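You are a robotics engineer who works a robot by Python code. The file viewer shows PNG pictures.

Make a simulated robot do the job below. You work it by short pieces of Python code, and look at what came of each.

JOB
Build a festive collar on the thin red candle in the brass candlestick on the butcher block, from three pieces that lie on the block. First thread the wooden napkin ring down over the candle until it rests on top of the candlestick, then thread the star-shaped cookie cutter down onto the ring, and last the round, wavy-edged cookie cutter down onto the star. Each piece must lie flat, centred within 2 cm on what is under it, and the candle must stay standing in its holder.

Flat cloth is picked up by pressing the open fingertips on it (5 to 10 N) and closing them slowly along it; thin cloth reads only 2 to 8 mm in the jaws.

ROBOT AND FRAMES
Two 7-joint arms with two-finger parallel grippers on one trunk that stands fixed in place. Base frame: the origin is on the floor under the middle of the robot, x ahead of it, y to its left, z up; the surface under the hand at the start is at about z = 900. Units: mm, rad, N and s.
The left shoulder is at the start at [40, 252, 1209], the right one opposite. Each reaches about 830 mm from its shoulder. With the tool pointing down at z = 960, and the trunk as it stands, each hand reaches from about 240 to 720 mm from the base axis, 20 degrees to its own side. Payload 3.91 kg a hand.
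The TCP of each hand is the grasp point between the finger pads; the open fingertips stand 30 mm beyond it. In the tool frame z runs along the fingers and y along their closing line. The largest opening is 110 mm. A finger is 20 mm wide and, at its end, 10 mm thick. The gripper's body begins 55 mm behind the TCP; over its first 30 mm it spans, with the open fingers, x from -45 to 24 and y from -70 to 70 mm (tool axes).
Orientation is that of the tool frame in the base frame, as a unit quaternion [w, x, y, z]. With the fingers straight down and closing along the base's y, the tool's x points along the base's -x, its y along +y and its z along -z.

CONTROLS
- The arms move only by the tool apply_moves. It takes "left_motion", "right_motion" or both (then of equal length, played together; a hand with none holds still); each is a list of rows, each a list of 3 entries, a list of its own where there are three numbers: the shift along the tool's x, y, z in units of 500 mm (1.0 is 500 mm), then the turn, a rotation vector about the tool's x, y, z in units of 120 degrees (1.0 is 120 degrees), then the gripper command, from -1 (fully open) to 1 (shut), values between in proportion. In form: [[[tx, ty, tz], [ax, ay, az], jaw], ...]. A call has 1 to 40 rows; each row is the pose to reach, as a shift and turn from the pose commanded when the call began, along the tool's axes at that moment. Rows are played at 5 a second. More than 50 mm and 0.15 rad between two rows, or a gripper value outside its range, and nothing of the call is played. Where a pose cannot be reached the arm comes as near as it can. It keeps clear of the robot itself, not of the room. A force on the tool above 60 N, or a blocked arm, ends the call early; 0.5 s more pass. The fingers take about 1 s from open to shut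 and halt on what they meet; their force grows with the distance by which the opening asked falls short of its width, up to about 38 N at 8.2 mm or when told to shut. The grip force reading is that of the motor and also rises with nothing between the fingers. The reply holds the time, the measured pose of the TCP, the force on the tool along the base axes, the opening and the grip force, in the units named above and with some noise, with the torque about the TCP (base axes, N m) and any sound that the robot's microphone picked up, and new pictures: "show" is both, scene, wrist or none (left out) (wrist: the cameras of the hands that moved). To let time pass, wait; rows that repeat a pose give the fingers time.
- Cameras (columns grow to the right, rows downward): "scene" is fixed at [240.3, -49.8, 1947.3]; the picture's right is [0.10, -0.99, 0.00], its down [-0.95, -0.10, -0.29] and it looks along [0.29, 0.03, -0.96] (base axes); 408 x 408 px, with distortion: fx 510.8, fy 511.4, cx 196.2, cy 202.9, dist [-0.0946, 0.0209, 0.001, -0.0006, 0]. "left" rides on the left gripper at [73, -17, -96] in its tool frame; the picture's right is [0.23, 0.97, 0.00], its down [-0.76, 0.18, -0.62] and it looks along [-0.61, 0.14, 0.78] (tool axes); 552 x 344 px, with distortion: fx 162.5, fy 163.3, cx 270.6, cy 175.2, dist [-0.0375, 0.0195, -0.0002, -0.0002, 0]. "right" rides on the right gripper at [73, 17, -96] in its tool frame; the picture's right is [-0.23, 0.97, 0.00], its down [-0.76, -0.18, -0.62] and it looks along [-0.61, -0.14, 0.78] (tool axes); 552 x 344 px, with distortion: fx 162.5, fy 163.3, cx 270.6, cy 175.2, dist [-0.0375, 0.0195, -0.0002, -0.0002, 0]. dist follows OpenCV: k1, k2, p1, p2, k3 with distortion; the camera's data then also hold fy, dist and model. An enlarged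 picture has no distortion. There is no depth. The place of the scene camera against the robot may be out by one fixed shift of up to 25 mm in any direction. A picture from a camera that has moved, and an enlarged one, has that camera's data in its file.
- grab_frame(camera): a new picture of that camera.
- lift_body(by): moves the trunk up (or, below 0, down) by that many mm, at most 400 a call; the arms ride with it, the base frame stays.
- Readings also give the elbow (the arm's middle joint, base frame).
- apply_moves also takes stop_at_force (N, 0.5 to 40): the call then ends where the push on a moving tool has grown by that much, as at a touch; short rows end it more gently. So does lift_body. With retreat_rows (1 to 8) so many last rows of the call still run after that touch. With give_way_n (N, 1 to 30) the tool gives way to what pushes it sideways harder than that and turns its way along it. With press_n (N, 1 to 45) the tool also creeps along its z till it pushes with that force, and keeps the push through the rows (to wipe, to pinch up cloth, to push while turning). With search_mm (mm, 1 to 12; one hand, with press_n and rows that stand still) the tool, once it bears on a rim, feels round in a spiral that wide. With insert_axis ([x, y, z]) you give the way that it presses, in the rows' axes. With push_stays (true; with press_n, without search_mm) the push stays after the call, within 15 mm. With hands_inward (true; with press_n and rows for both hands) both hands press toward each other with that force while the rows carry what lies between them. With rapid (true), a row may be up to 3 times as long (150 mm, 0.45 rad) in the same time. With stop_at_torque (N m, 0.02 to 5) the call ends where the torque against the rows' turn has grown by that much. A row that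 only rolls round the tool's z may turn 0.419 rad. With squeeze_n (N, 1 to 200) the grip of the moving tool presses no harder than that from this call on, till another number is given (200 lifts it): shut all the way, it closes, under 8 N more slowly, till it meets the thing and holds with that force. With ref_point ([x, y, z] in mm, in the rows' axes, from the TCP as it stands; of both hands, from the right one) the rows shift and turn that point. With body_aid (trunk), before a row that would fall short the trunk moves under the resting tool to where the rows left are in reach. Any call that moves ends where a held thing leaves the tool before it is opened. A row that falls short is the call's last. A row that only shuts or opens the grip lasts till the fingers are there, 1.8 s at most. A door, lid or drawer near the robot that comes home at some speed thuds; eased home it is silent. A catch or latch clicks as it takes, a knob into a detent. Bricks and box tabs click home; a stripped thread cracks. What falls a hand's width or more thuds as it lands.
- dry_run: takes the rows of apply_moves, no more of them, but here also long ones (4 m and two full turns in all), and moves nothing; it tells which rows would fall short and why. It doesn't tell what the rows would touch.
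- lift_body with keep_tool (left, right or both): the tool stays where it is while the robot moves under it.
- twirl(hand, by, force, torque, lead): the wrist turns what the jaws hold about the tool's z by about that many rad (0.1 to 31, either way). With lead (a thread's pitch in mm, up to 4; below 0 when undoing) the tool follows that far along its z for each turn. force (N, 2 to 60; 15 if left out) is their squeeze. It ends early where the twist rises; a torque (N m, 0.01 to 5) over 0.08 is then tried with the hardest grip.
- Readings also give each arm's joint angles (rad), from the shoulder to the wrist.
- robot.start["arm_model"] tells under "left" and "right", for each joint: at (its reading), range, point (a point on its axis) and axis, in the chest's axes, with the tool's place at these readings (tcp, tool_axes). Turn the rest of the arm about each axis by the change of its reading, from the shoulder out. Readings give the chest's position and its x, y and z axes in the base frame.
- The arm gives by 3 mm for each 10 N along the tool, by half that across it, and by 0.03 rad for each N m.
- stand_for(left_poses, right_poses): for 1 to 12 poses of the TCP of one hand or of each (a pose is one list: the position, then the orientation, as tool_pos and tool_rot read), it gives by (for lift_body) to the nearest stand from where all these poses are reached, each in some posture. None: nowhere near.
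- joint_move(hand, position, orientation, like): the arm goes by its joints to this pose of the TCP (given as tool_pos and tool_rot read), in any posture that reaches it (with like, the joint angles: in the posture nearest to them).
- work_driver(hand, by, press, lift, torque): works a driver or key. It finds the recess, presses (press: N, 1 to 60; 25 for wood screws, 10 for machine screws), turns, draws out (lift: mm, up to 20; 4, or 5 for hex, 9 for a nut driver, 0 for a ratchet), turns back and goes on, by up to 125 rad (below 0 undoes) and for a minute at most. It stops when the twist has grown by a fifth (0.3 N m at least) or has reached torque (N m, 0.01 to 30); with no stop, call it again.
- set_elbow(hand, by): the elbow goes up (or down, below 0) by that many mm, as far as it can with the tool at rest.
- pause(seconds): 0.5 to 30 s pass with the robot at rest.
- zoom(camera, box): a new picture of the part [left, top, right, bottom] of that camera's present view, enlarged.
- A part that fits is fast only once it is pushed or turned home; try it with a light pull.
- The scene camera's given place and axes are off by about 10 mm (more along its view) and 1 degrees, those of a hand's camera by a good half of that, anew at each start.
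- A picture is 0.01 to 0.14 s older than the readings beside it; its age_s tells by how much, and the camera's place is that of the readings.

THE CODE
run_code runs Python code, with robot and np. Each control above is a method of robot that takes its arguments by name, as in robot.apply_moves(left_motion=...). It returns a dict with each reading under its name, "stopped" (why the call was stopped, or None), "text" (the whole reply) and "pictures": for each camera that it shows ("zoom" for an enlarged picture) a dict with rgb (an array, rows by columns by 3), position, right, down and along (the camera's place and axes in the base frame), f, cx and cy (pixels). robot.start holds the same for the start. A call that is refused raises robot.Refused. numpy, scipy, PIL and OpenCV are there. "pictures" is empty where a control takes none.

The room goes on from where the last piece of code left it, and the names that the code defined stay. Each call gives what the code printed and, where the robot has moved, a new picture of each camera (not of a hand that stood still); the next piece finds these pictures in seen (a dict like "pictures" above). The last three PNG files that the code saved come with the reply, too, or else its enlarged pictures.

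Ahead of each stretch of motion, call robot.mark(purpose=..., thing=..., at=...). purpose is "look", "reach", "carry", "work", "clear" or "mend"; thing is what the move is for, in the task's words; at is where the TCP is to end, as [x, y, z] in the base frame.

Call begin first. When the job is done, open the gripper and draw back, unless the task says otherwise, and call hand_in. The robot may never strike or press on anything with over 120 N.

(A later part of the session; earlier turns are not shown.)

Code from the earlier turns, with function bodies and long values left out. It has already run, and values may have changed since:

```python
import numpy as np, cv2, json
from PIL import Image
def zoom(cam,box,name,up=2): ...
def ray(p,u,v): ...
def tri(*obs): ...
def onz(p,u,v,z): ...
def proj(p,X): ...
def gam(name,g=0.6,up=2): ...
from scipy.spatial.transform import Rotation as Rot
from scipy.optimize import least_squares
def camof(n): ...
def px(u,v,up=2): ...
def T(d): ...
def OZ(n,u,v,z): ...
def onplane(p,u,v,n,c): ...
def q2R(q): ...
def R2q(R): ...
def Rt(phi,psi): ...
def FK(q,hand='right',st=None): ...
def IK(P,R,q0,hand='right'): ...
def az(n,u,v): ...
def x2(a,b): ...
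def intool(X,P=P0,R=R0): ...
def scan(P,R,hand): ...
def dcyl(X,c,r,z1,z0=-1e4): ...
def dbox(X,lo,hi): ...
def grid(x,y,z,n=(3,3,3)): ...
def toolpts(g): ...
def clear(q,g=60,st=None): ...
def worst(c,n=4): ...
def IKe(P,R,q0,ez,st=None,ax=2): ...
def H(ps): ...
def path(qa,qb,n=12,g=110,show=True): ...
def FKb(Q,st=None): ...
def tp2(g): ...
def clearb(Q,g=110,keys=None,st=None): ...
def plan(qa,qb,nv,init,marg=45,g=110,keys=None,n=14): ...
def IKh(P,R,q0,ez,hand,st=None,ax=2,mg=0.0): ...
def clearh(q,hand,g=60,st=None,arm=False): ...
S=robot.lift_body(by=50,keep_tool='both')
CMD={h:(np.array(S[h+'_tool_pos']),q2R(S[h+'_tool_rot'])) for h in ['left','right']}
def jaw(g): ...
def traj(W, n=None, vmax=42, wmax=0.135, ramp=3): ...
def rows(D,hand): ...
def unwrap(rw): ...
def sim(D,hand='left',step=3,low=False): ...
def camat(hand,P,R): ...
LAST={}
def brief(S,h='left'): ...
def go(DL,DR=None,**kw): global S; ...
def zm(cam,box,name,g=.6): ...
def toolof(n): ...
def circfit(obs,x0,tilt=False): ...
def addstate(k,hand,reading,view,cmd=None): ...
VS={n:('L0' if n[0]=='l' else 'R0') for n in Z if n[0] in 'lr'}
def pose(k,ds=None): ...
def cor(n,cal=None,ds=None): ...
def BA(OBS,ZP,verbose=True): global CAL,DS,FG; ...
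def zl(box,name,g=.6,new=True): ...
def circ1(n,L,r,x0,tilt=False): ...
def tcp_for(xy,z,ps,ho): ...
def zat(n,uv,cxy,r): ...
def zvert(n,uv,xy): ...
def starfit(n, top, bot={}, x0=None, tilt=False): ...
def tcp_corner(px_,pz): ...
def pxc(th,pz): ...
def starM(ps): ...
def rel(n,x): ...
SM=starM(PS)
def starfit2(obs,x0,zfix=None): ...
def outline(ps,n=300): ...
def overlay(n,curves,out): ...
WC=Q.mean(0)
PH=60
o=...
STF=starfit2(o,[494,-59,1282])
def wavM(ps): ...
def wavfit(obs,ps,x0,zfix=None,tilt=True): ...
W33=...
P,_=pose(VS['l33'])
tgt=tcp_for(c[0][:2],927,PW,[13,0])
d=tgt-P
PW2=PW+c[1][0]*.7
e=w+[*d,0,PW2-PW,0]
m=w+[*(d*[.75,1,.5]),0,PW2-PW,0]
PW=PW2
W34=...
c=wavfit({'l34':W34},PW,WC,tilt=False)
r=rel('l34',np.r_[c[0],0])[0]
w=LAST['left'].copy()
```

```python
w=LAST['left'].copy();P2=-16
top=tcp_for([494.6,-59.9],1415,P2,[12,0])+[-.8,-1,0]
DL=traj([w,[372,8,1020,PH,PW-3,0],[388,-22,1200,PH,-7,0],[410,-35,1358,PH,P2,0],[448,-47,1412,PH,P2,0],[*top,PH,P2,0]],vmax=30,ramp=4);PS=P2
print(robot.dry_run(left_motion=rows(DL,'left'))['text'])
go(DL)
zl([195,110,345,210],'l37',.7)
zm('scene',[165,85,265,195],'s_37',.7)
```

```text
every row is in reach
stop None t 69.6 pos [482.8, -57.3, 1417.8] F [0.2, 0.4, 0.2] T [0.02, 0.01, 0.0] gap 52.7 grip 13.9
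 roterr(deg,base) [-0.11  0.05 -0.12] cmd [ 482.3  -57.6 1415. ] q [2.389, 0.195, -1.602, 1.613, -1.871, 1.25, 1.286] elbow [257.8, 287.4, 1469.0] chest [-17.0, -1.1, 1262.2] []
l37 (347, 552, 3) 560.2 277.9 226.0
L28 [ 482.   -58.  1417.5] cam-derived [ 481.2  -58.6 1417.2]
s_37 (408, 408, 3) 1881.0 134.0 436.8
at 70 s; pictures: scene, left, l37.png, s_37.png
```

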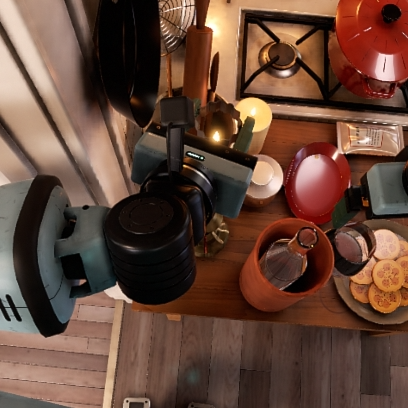

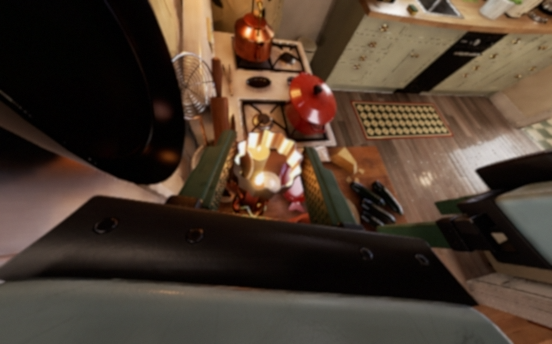

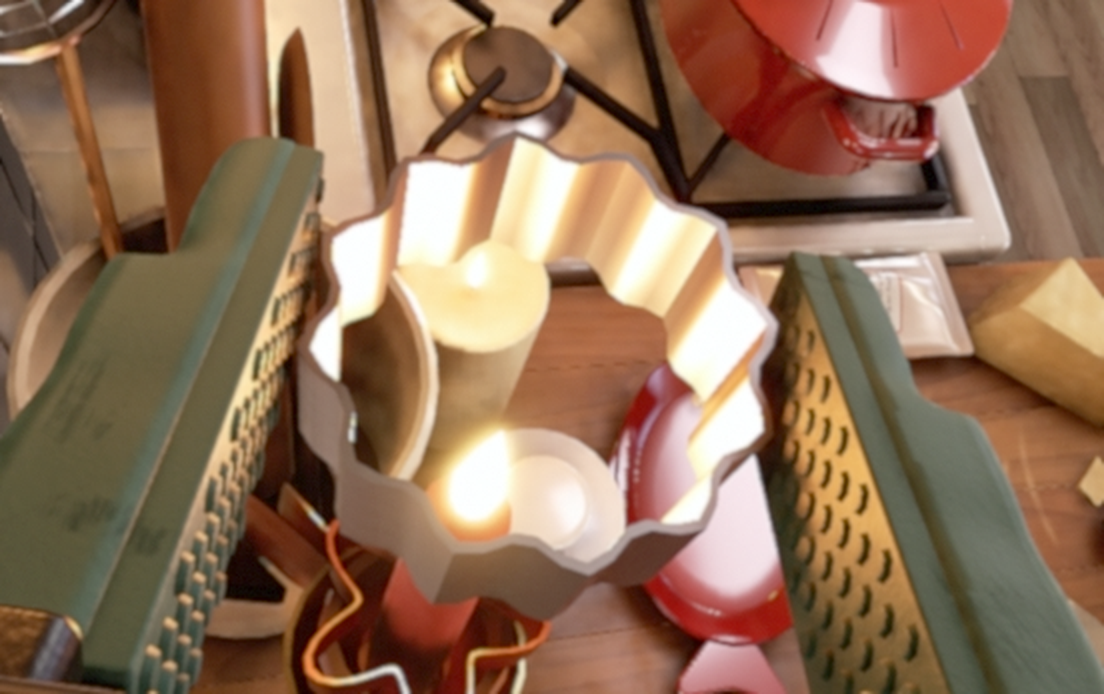

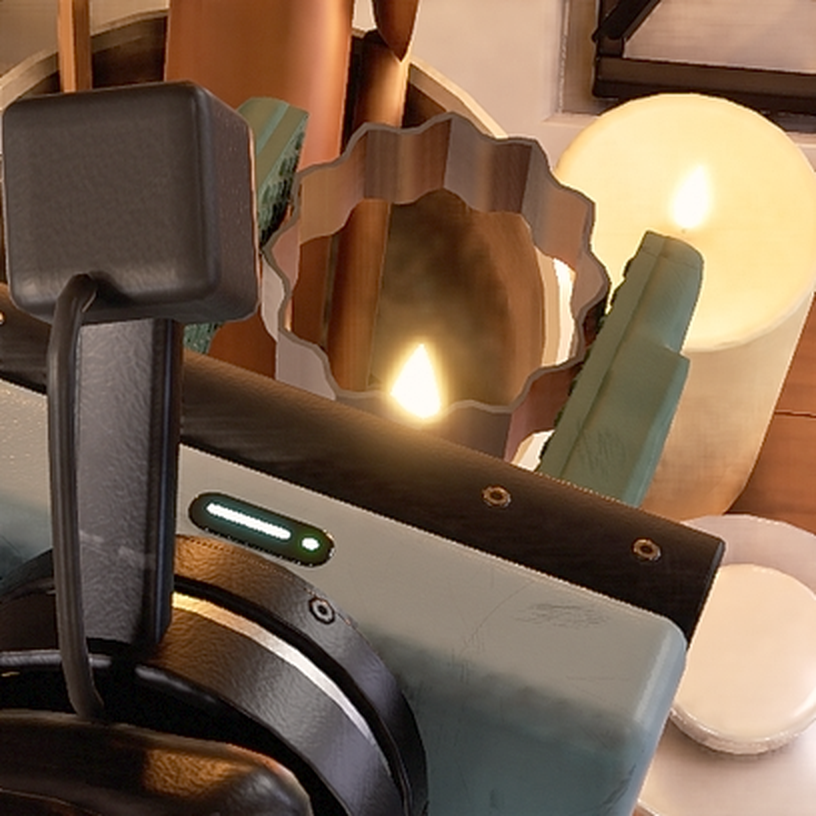

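```python
W37=dict(enumerate([(451,114),(534,139),(591,202),(608,284),(580,360),(512,408),(420,418),(334,394),(277,330),(265,250),(297,175),(366,125)]))
c=wavfit({'s_37':W37},PS,[494,-60,1413],1413);print(c)
d=np.array([493.8,-59.0])-c[0][:2]+[1.0,-2.0];print(d);assert np.linalg.norm(d)<4
w=LAST['left'].copy()
go(traj([w,w+[*d,-25,0,0,0],w+[*d,-95,0,0,0]],vmax=15,ramp=3))
zl([195,110,345,210],'l38',.65)
zm('scene',[175,110,255,190],'s_38',.6)
zm('right',[385,115,515,215],'r38',.6);VS['r38']='R1'
```

```text
(array([ 493.3,  -59.9, 1413. ]), array([ 0.2, -1.2, -1.5]), np.float64(2.3))
[ 1.5 -1.1]
stop None t 71.8 pos [483.0, -59.3, 1320.5] F [0.4, -0.4, -0.1] T [-0.02, -0.03, -0.03] gap 52.7 grip 13.9
 roterr(deg,base) [-0.21  0.07 -0.18] cmd [ 483.8  -58.7 1320. ] q [2.269, 0.208, -1.71, 1.796, -2.077, 1.215, 1.511] elbow [282.4, 291.8, 1437.7] chest [-17.8, -0.8, 1262.1] []
l38 (347, 552, 3) 560.2 277.9 226.0
L29 [ 482.9  -58.9 1321.3] cam-derived [ 482.8  -58.6 1322.1]
s_38 (408, 408, 3) 2593.0 107.8 473.2
r38 (347, 552, 3) 556.7 -336.6 208.3
at 72 s; pictures: scene, left, l38.png, s_38.png, r38.png
```

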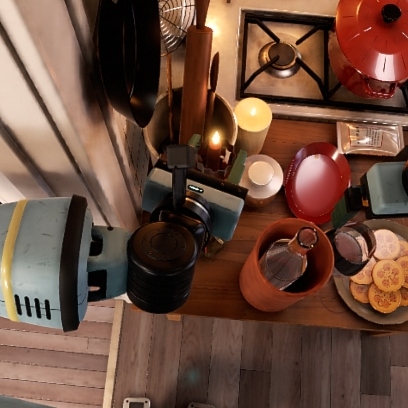

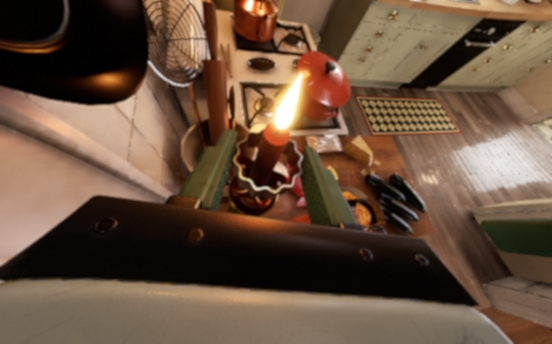

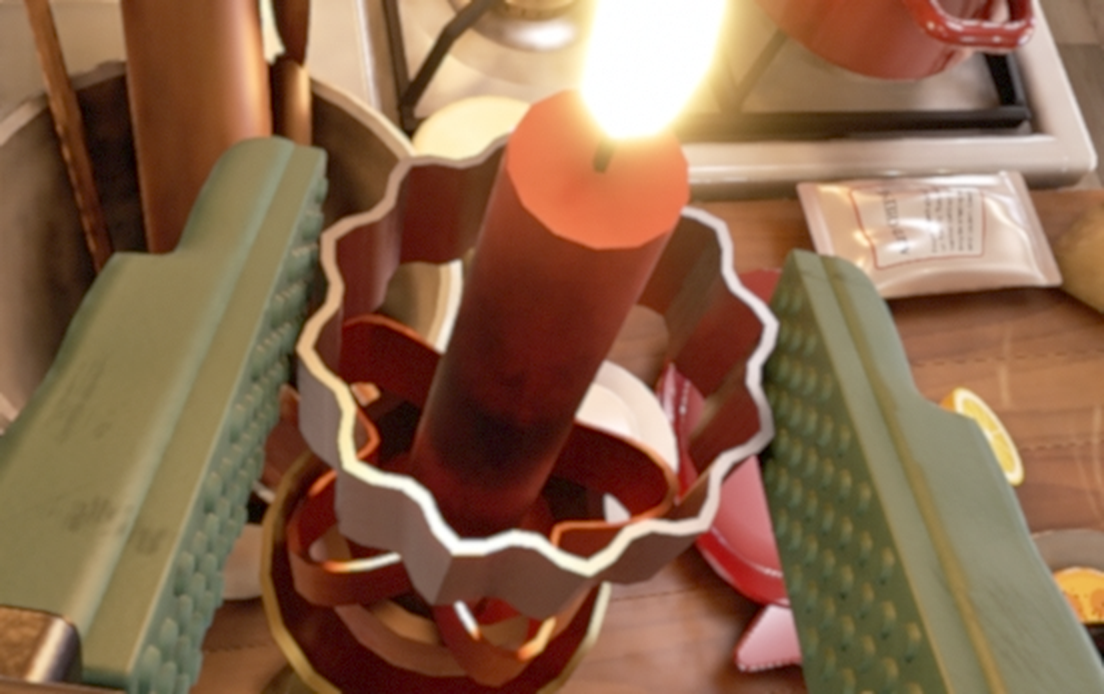

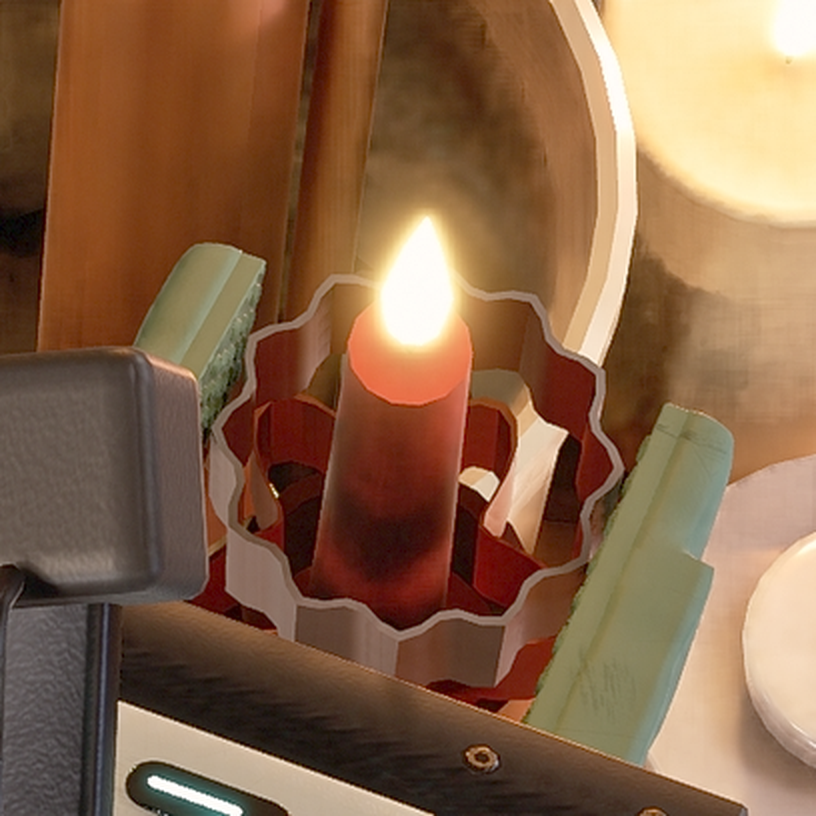

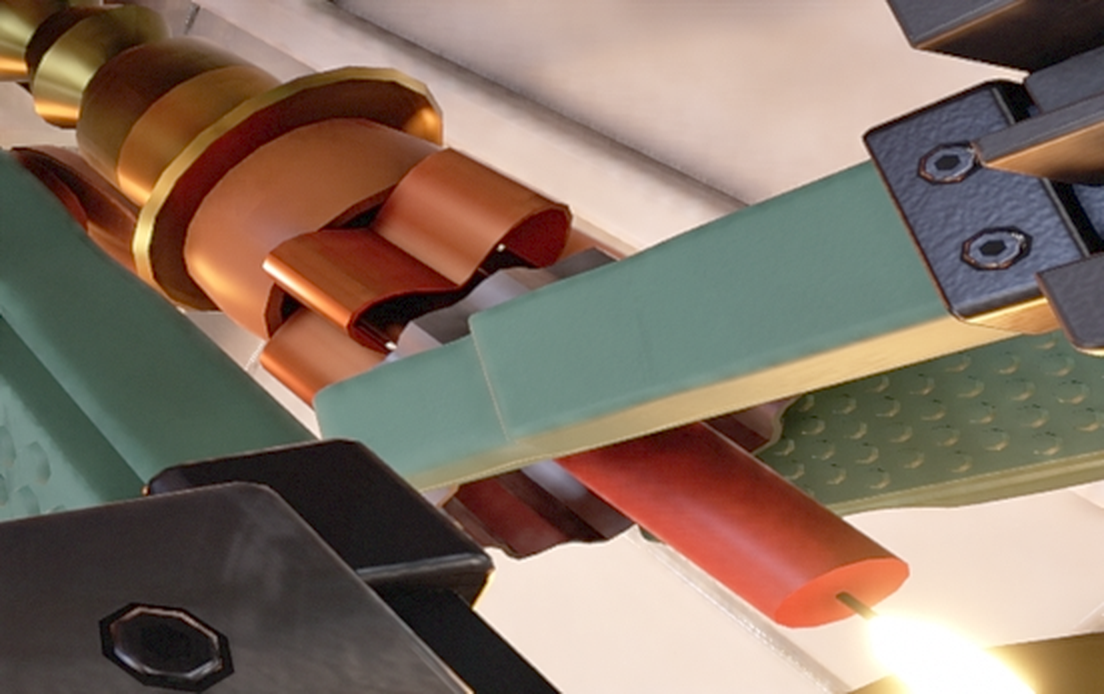

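```python
WS={1:(533,297),2:(600,373),3:(618,470),4:(585,559),5:(504,620),6:(402,634),7:(301,604),8:(232,528),9:(215,433),10:(251,339),11:(332,279)}
WL={2:(722,225),3:(772,325),4:(768,437),5:(706,528),6:(589,570),7:(456,549),8:(345,465),9:(304,346),10:(327,238),11:(404,162)}
a=wavfit({'l38':WL},PS,[494,-60,1317]);print('wavy left',a)
print('wavy scene',[wavfit({'s_38':WS},PS,[494,-60,1317],z) for z in (1316,1317.5)])
print('candle top left',circ1('l38',[(504,160),(520,200),(550,232),(590,247),(630,247),(670,232),(689,195),(530,108),(565,91)],7.5,[495,-60,1347]),OZ('l38',599,169,1347.5))
def starflat(n,top,z):
    f=lambda x:(proj(cor(n),Rot.from_rotvec([0,0,x[2]]).apply(SM[list(top)])+[x[0],x[1],z])-np.array([px(*uv) for uv in top.values()])).ravel()
    s=least_squares(f,[494,-59,0]);return s.x.round(2),np.abs(s.fun).max().round(1)
print('star left',starflat('l38',{0:(377,441),3:(557,527),8:(672,487),9:(523,657),5:(294,535),6:(352,322)},1283))
print('star scene',starflat('s_33',o['s_33'][0],1282.2))
def woutline(ps,n=240): t=np.linspace(0,2*np.pi,n);r=24.8+1.2*np.cos(12*(t-np.radians(ps+15)));return np.c_[r*np.cos(t),r*np.sin(t),0*t]
c=wavfit({'s_38':WS},PS,[494,-60,1317],1316.5)[0];cs=np.r_[starflat('s_33',o['s_33'][0],1282.2)[0][:2],1282.2]
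overlay('r38',[woutline(PS)+c,woutline(PS)+c-[0,0,23],outline(PS+1.2)+cs,outline(PS+1.2)+cs-[0,0,22.3]],'ov.png')
```

```text
wavy left (array([ 494.3,  -61.8, 1318. ]), array([-0.1,  0. ,  0.8]), np.float64(1.3))
wavy scene [(array([ 494.5,  -62. , 1316. ]), array([ 0.7, -0.6, -1.5]), np.float64(1.7)), (array([ 493.8,  -62. , 1317.5]), array([ 0.7, -0.6, -1.1]), np.float64(1.8))]
candle top left (array([ 494.467,  -59.804, 1348.242]), np.float64(0.16716852447314956)) [ 494.8  -60.  1347.5]
star left (array([494.24, -59.98,  -0.01]), np.float64(4.1))
star scene (array([493.97, -59.06,   0.04]), np.float64(3.6))
at 72 s; pictures: ov.png
```

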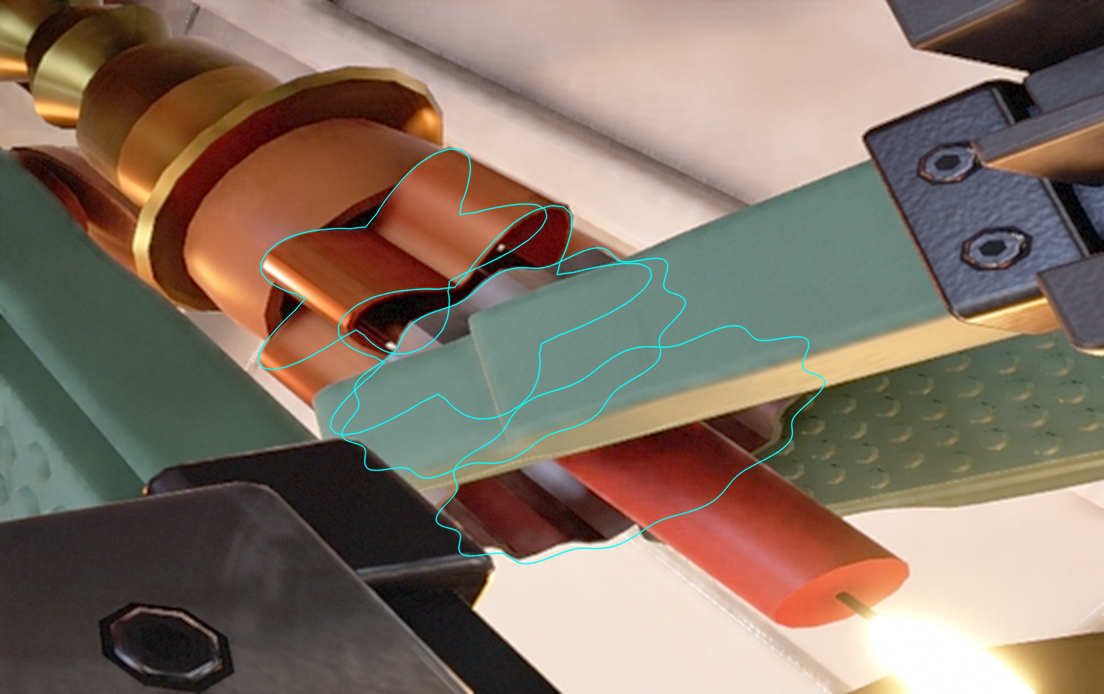

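```python
w=LAST['left'].copy();w_pre=w.copy()
D=np.array([w+[-.2*min(1,d/5),2.3*min(1,d/5),-d,0,0,0] for d in [2,5,7,8.7,10,11,12,13,14,15]])
go(D,stop_at_force=2.5);CMD['left']=(CMD['left'][0],Rt(PH,PS))
zl([195,110,345,210],'l39',.65)
zm('scene',[175,110,255,190],'s_39',.6)
zm('right',[385,115,515,215],'r39',.6);VS['r39']='R1'
```

```text
stop stopped in row 10 (left hand): the force on the tool changed by as much as was asked; the commanded pose now lies on the row's line, as far along as the tool got t 74.4 pos [484.4, -55.9, 1311.4] F [-0.2, -0.5, 0.3] T [0.0, -0.02, 0.01] gap 52.7 grip 13.9
 roterr(deg,base) [0. 0. 0.] cmd [ 484.4  -55.9 1311.4] q [2.251, 0.213, -1.719, 1.81, -2.1, 1.213, 1.527] elbow [284.8, 295.2, 1431.7] chest [-17.9, -0.8, 1262.1] []
l39 (347, 552, 3) 560.2 277.9 226.0
L30 [ 483.9  -57.  1311.5] cam-derived [ 483.4  -58.  1311.5]
s_39 (408, 408, 3) 2593.0 107.8 473.2
r39 (347, 552, 3) 556.7 -336.6 208.3
at 74 s; pictures: scene, left, l39.png, s_39.png, r39.png
```

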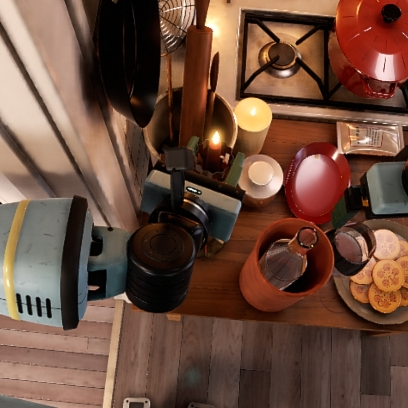

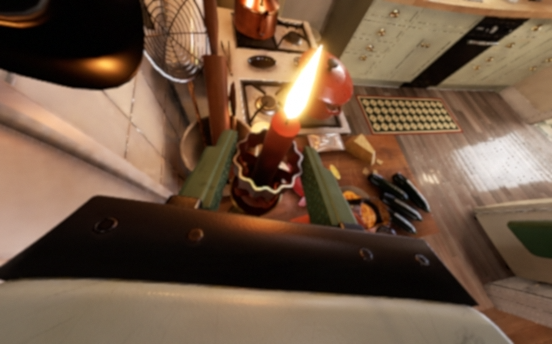

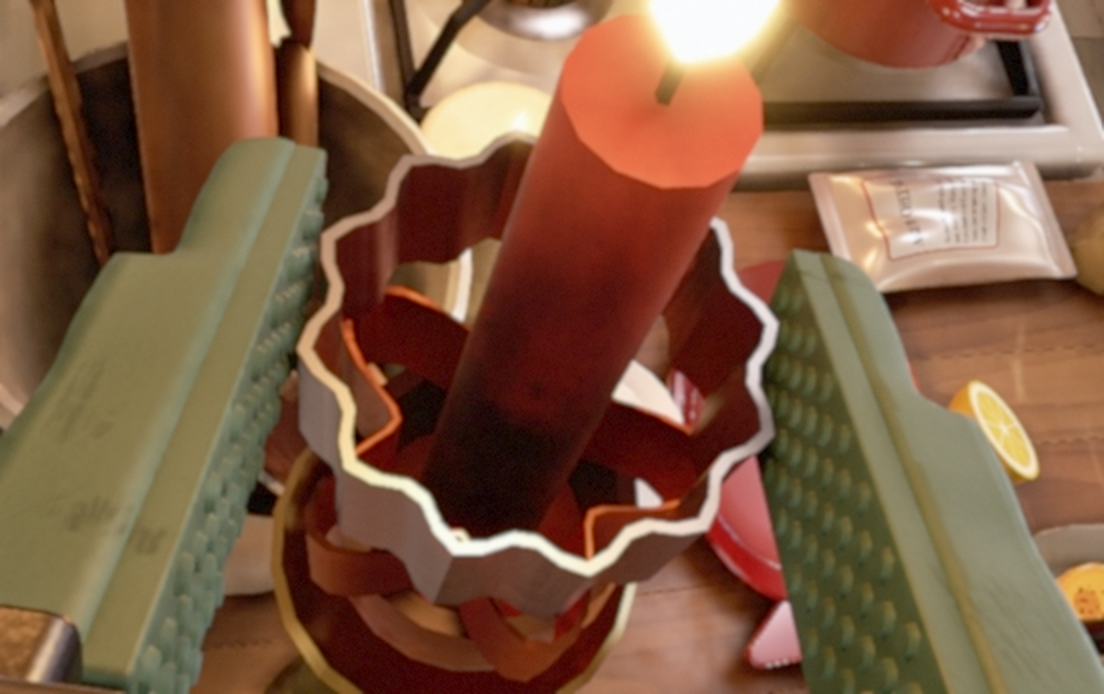

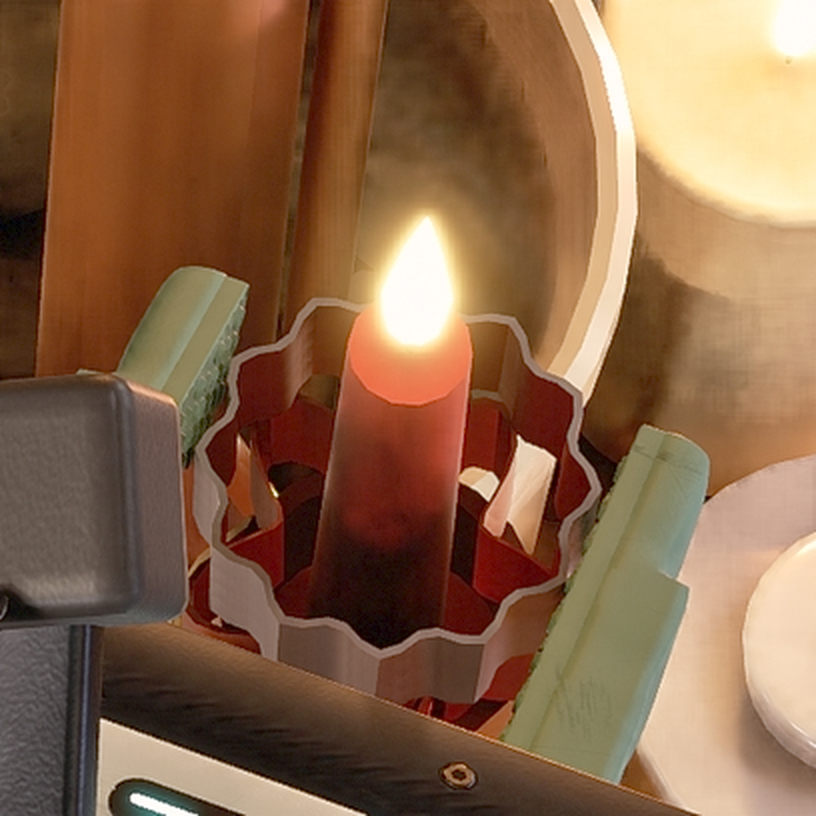

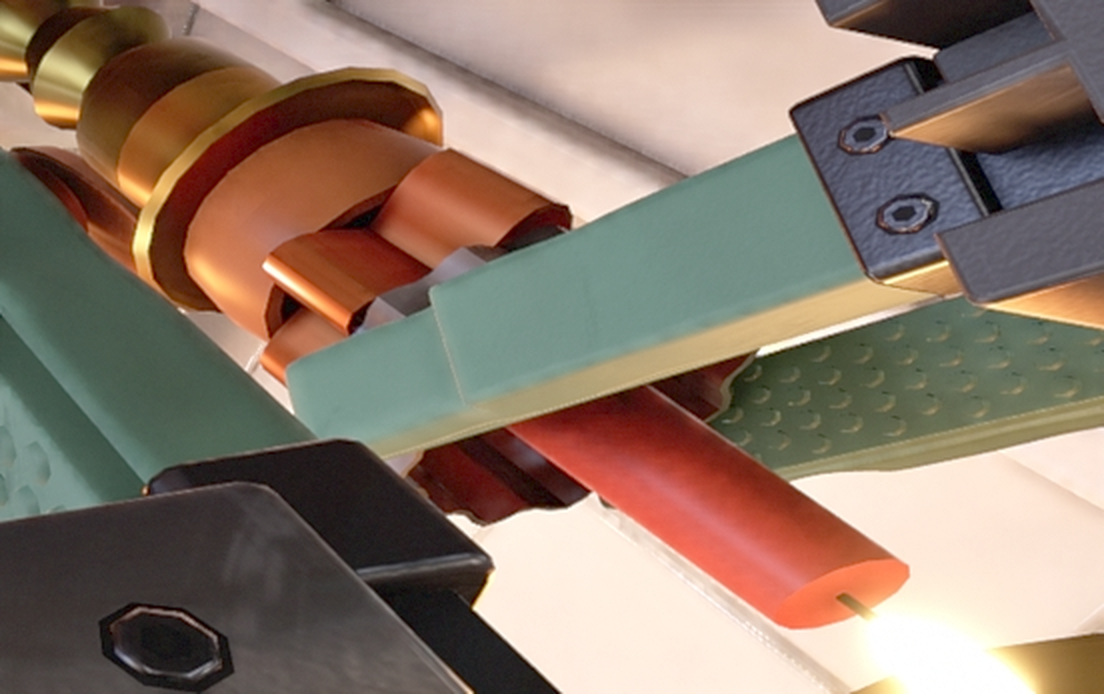

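```python
WS={1:(513,320),2:(579,394),3:(596,489),4:(562,577),5:(482,639),6:(382,653),7:(281,622),8:(215,547),9:(198,453),10:(235,360),11:(314,301)}
a=wavfit({'l39':WL},PS,[494,-60,1307]);print('wavy left',a)
print('wavy scene',[wavfit({'s_39':WS},PS,[494,-60,1307],z) for z in (1306.5,1308)])
print('candle top left',circ1('l39',[(558,90),(578,133),(612,168),(660,187),(705,187),(745,166),(763,128),(585,33),(625,16)],7.5,[495,-60,1347]))
print('star left',starflat('l39',{0:(398,420),3:(592,512),6:(372,290)},1283))
```

```text
wavy left (array([ 495.3,  -59.9, 1308.2]), array([-0.1,  0.1,  0.8]), np.float64(1.3))
wavy scene [(array([ 495.5,  -60. , 1306.5]), array([ 0.4, -1.2, -1.8]), np.float64(1.6)), (array([ 494.9,  -60. , 1308. ]), array([ 0.4, -1.2, -1.4]), np.float64(1.3))]
candle top left (array([ 494.311,  -59.93 , 1348.422]), np.float64(0.20281411291710416))
star left (array([493.77, -60.08,  -0.03]), np.float64(2.9))
at 74 s; pictures: none, as the robot has not moved
```

```python
w=LAST['left'].copy();w[5]=72
end=w[:3]-125*H(PS)+[0,0,12]
robot.mark(purpose='clear',thing='round, wavy-edged cookie cutter',at=[float(v) for v in end])
go(np.array([w,w]))
zl([195,110,345,210],'l40',.65)
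assert S['left_finger_gap']>68
D=traj([w,[*(w[:3]-50*H(PS)+[0,0,4]),PH,PS,80],[*end,PH,PS,110]],vmax=24,ramp=3);print(robot.dry_run(left_motion=rows(D,'left'))['text']);sim(D,step=1)
```

```text
stop None t 75.8 pos [485.9, -56.5, 1311.0] F [0.1, 0.1, -0.6] T [0.01, -0.01, 0.01] gap 71.6 grip 0.0
 roterr(deg,base) [-0.11  0.05 -0.12] cmd [ 484.4  -55.9 1311.4] q [2.25, 0.215, -1.721, 1.815, -2.103, 1.213, 1.529] elbow [282.2, 292.0, 1436.5] chest [-18.0, -0.8, 1262.1] []
l40 (347, 552, 3) 560.2 277.9 226.0
L31 [ 484.7  -56.8 1310.4] cam-derived [ 483.5  -57.  1309.9]
every row is in reach
0 [ 478.  -54. 1312.   60.  -16.   73.] [ 2.26  0.23 -1.72  1.84 -2.1   1.23  1.54] 0.0 [ 282.  297. 1435.] [('stick', 26), ('pan', 28), ('chest', 45)]
1 [ 464.  -50. 1313.   60.  -16.   74.] [ 2.28  0.24 -1.71  1.89 -2.09  1.25  1.56] 0.0 [ 279.  301. 1439.] [('stick', 26), ('pan', 28), ('chest', 47)]
2 [ 444.  -44. 1315.   60.  -16.   78.] [ 2.3   0.26 -1.69  1.96 -2.08  1.28  1.6 ] 0.0 [ 274.  307. 1445.] [('pan', 27), ('stick', 34), ('chest', 50)]
3 [ 424.  -39. 1317.   60.  -16.   83.] [ 2.32  0.28 -1.68  2.02 -2.06  1.32  1.64] 0.0 [ 269.  313. 1451.] [('pan', 31), ('head', 43), ('stick', 46)]
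4 [ 404.  -33. 1319.   60.  -16.   90.] [ 2.34  0.29 -1.66  2.09 -2.04  1.35  1.67] 0.0 [ 263.  318. 1457.] [('head', 24), ('pan', 40), ('chest', 54)]
5 [ 384.  -27. 1321.   60.  -16.   99.] [ 2.37  0.3  -1.63  2.15 -2.01  1.38  1.71] 0.0 [ 257.  322. 1463.] [('head', 6), ('frame', 54), ('pan', 56)]
6 [ 371.  -23. 1323.   60.  -16.  106.] [ 2.38  0.31 -1.62  2.18 -1.99  1.4   1.73] 0.0 [ 253.  324. 1468.] [('head', -6), ('chest', 46), ('frame', 56)]
7 [ 364.  -21. 1323.   60.  -16.  110.] [ 2.39  0.31 -1.61  2.2  -1.98  1.41  1.74] 0.0 [ 251.  325. 1470.] [('head', -12), ('chest', 42), ('frame', 55)]
at 76 s; pictures: scene, left, l40.png
```

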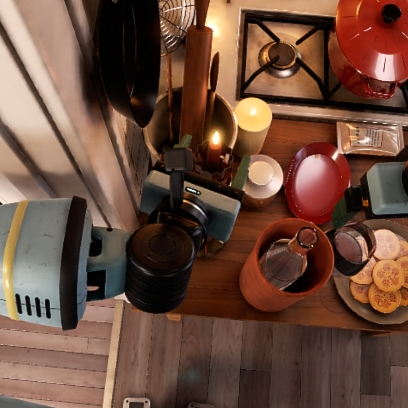

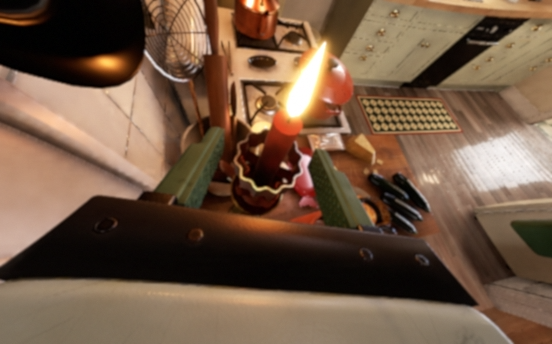

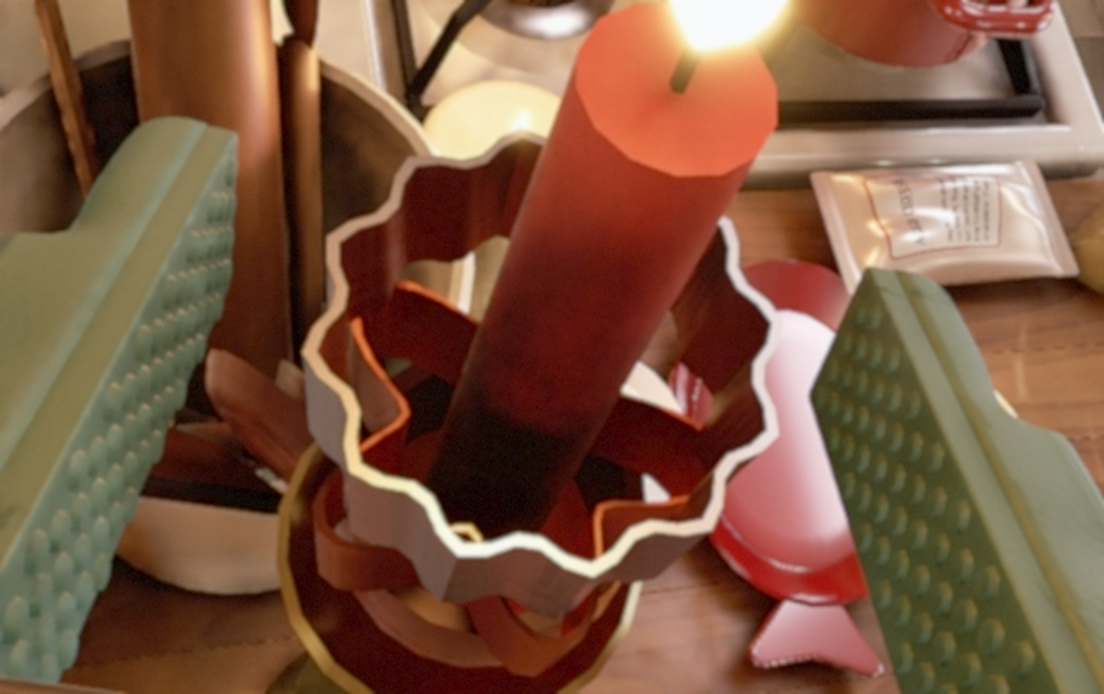

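```python
end=w[:3]-120*H(PS)+[0,0,-35]
robot.mark(purpose='clear',thing='round, wavy-edged cookie cutter',at=[float(v) for v in end])
D=traj([w,[*(w[:3]-60*H(PS)+[0,0,1]),PH,PS,82],[*end,PH,PS,110]],vmax=24,ramp=3);print(robot.dry_run(left_motion=rows(D,'left'))['text'])
go(D)
zm('scene',[170,110,260,200],'s_41',.6)
zm('right',[385,115,515,215],'r41',.6);VS['r41']='R1'
zl([240,0,380,90],'l41',.65)
```

```text
every row is in reach
stop None t 77.8 pos [369.1, -25.0, 1274.4] F [0.2, 0.3, 0.1] T [0.01, -0.01, 0.01] gap 109.7 grip 0.0
 roterr(deg,base) [-0.24 -0.35  0.23] cmd [ 369.   -22.8 1276.4] q [2.304, 0.272, -1.684, 2.257, -2.128, 1.438, 1.852] elbow [273.6, 314.0, 1447.8] chest [-17.8, -0.7, 1262.0] []
s_41 (408, 408, 3) 2305.4 118.5 421.1
r41 (347, 552, 3) 556.7 -336.6 208.3
l41 (347, 552, 3) 615.0 123.9 670.4
L32 [ 368.2  -25.2 1274. ] cam-derived [ 367.4  -25.4 1273.6]
at 78 s; pictures: scene, left, s_41.png, r41.png, l41.png
```

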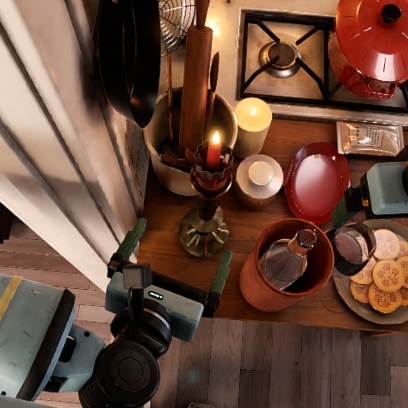

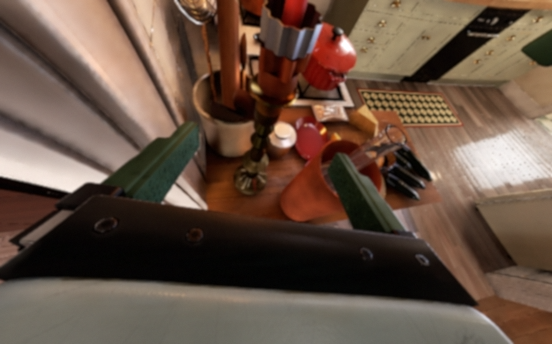

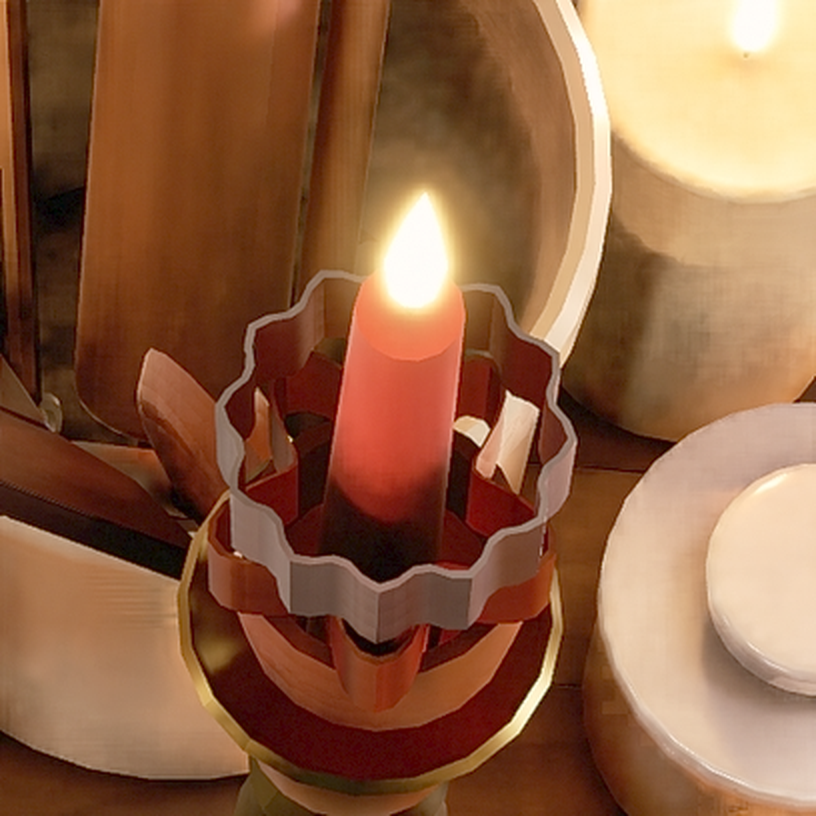

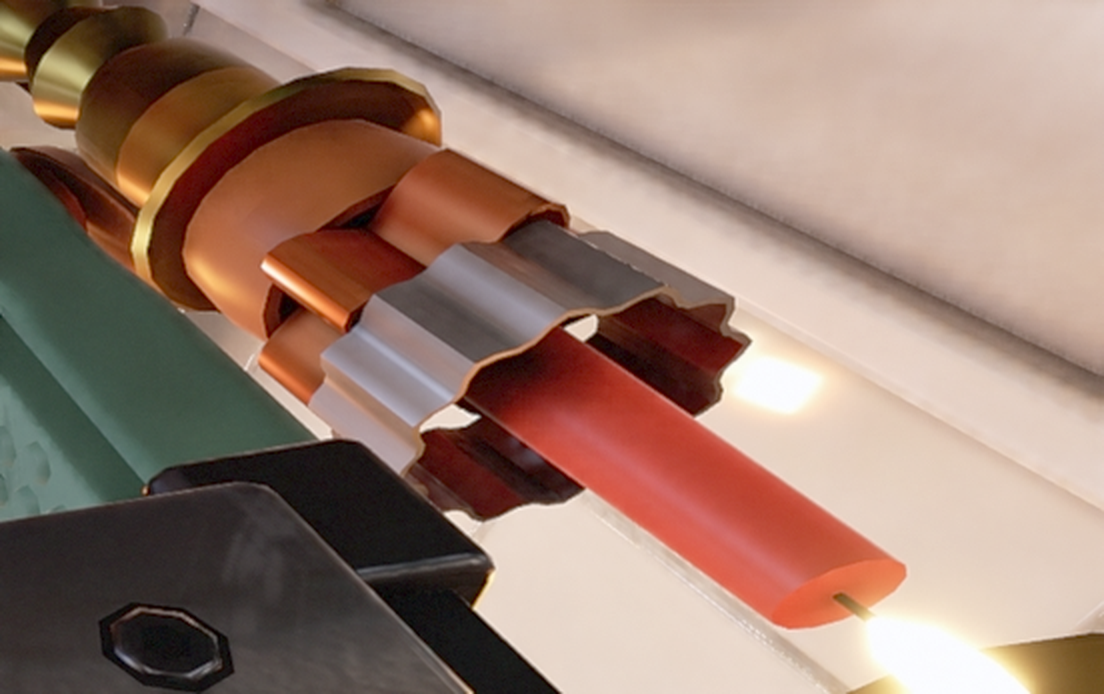

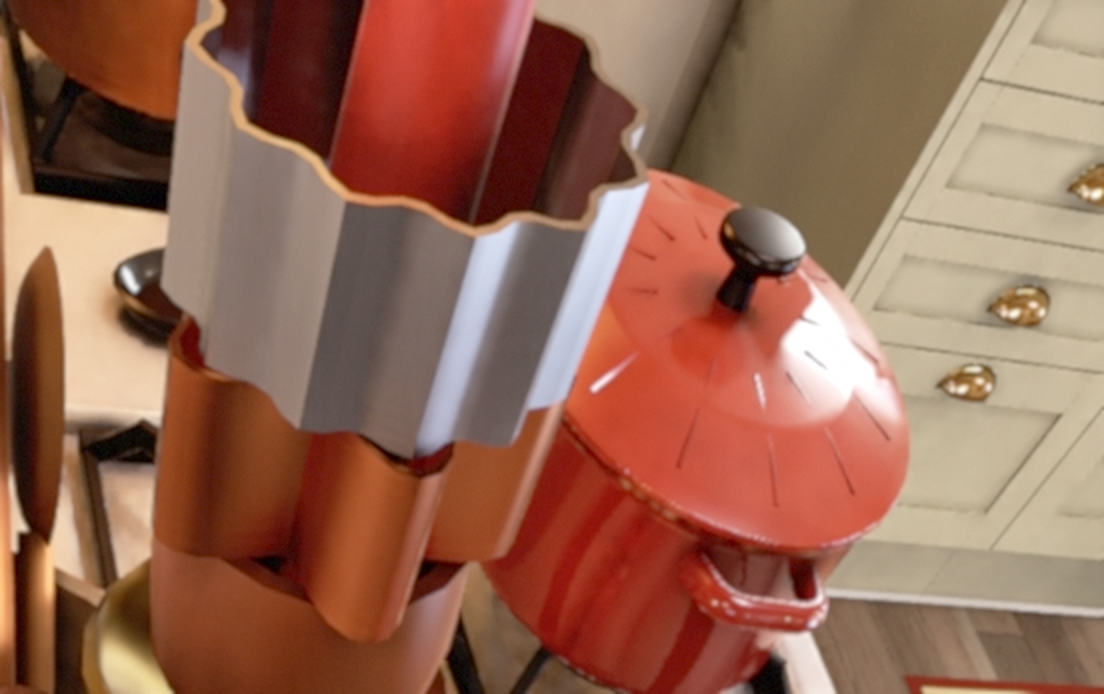

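```python
print(wavfit({'s_41':{1:(498,288),2:(556,355),3:(572,439),4:(541,517),5:(470,573),6:(381,587),7:(291,559),8:(233,493),9:(219,409),10:(251,326),11:(321,273)},
'l41':{2:(585,40),3:(641,112),4:(644,178),5:(584,226),6:(476,232),7:(346,197),8:(239,124),9:(192,42)}},PS,[494,-60,1307]))
print('candle top now',OZ('s_41',411,308,1347.3),'at start',OZ('s_top',411,245,1347.3))
a=robot.start['pictures']['scene']['rgb'];b=robot.grab_frame(camera='scene')['pictures']['scene']['rgb']
Image.fromarray(np.hstack([a,b])).resize((1428,714),Image.LANCZOS).save('cmp.png')
```

```text
(array([ 494.8,  -60.1, 1305.7]), array([ 0.6, -1.4, -0.8]), np.float64(3.2))
candle top now [ 494.5  -59.6 1347.3] at start [ 494.3  -59.5 1347.3]
at 78 s; pictures: cmp.png
```

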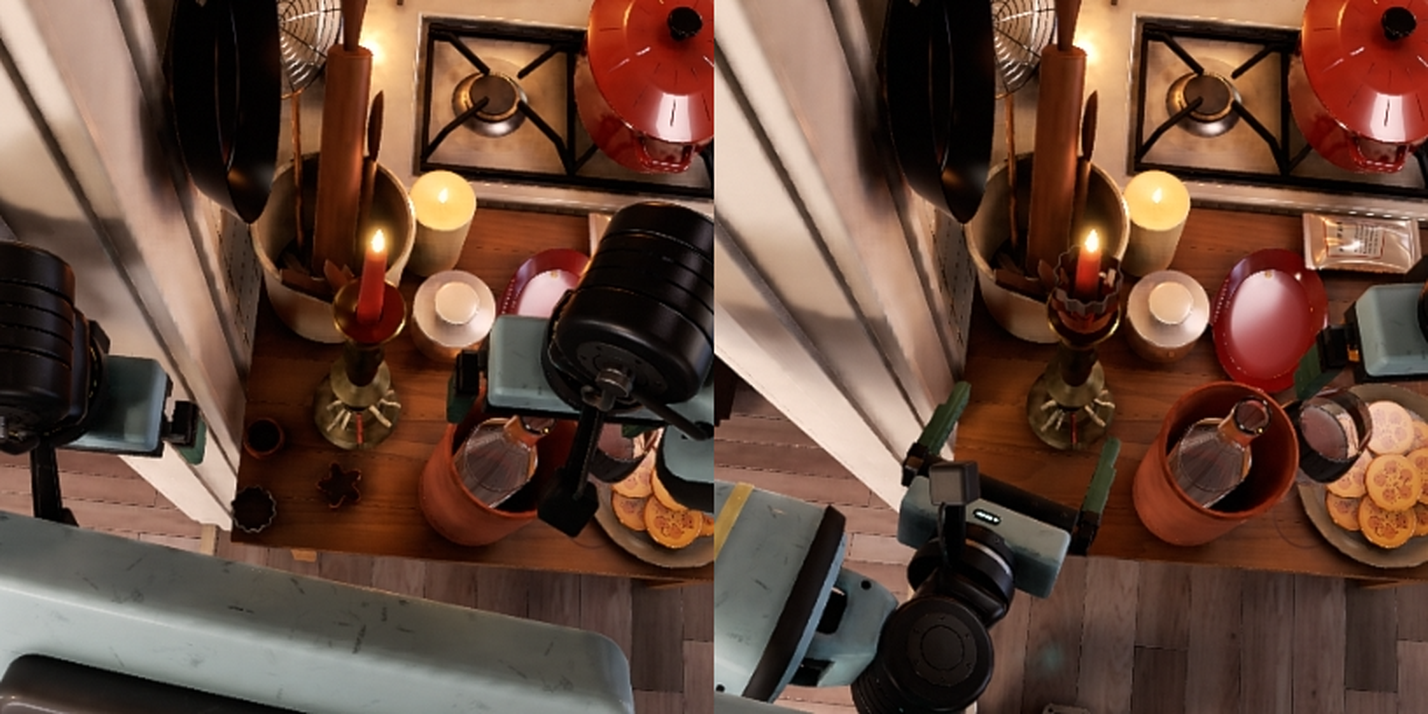

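Request:
hand_in()

```text
Handed in.
```

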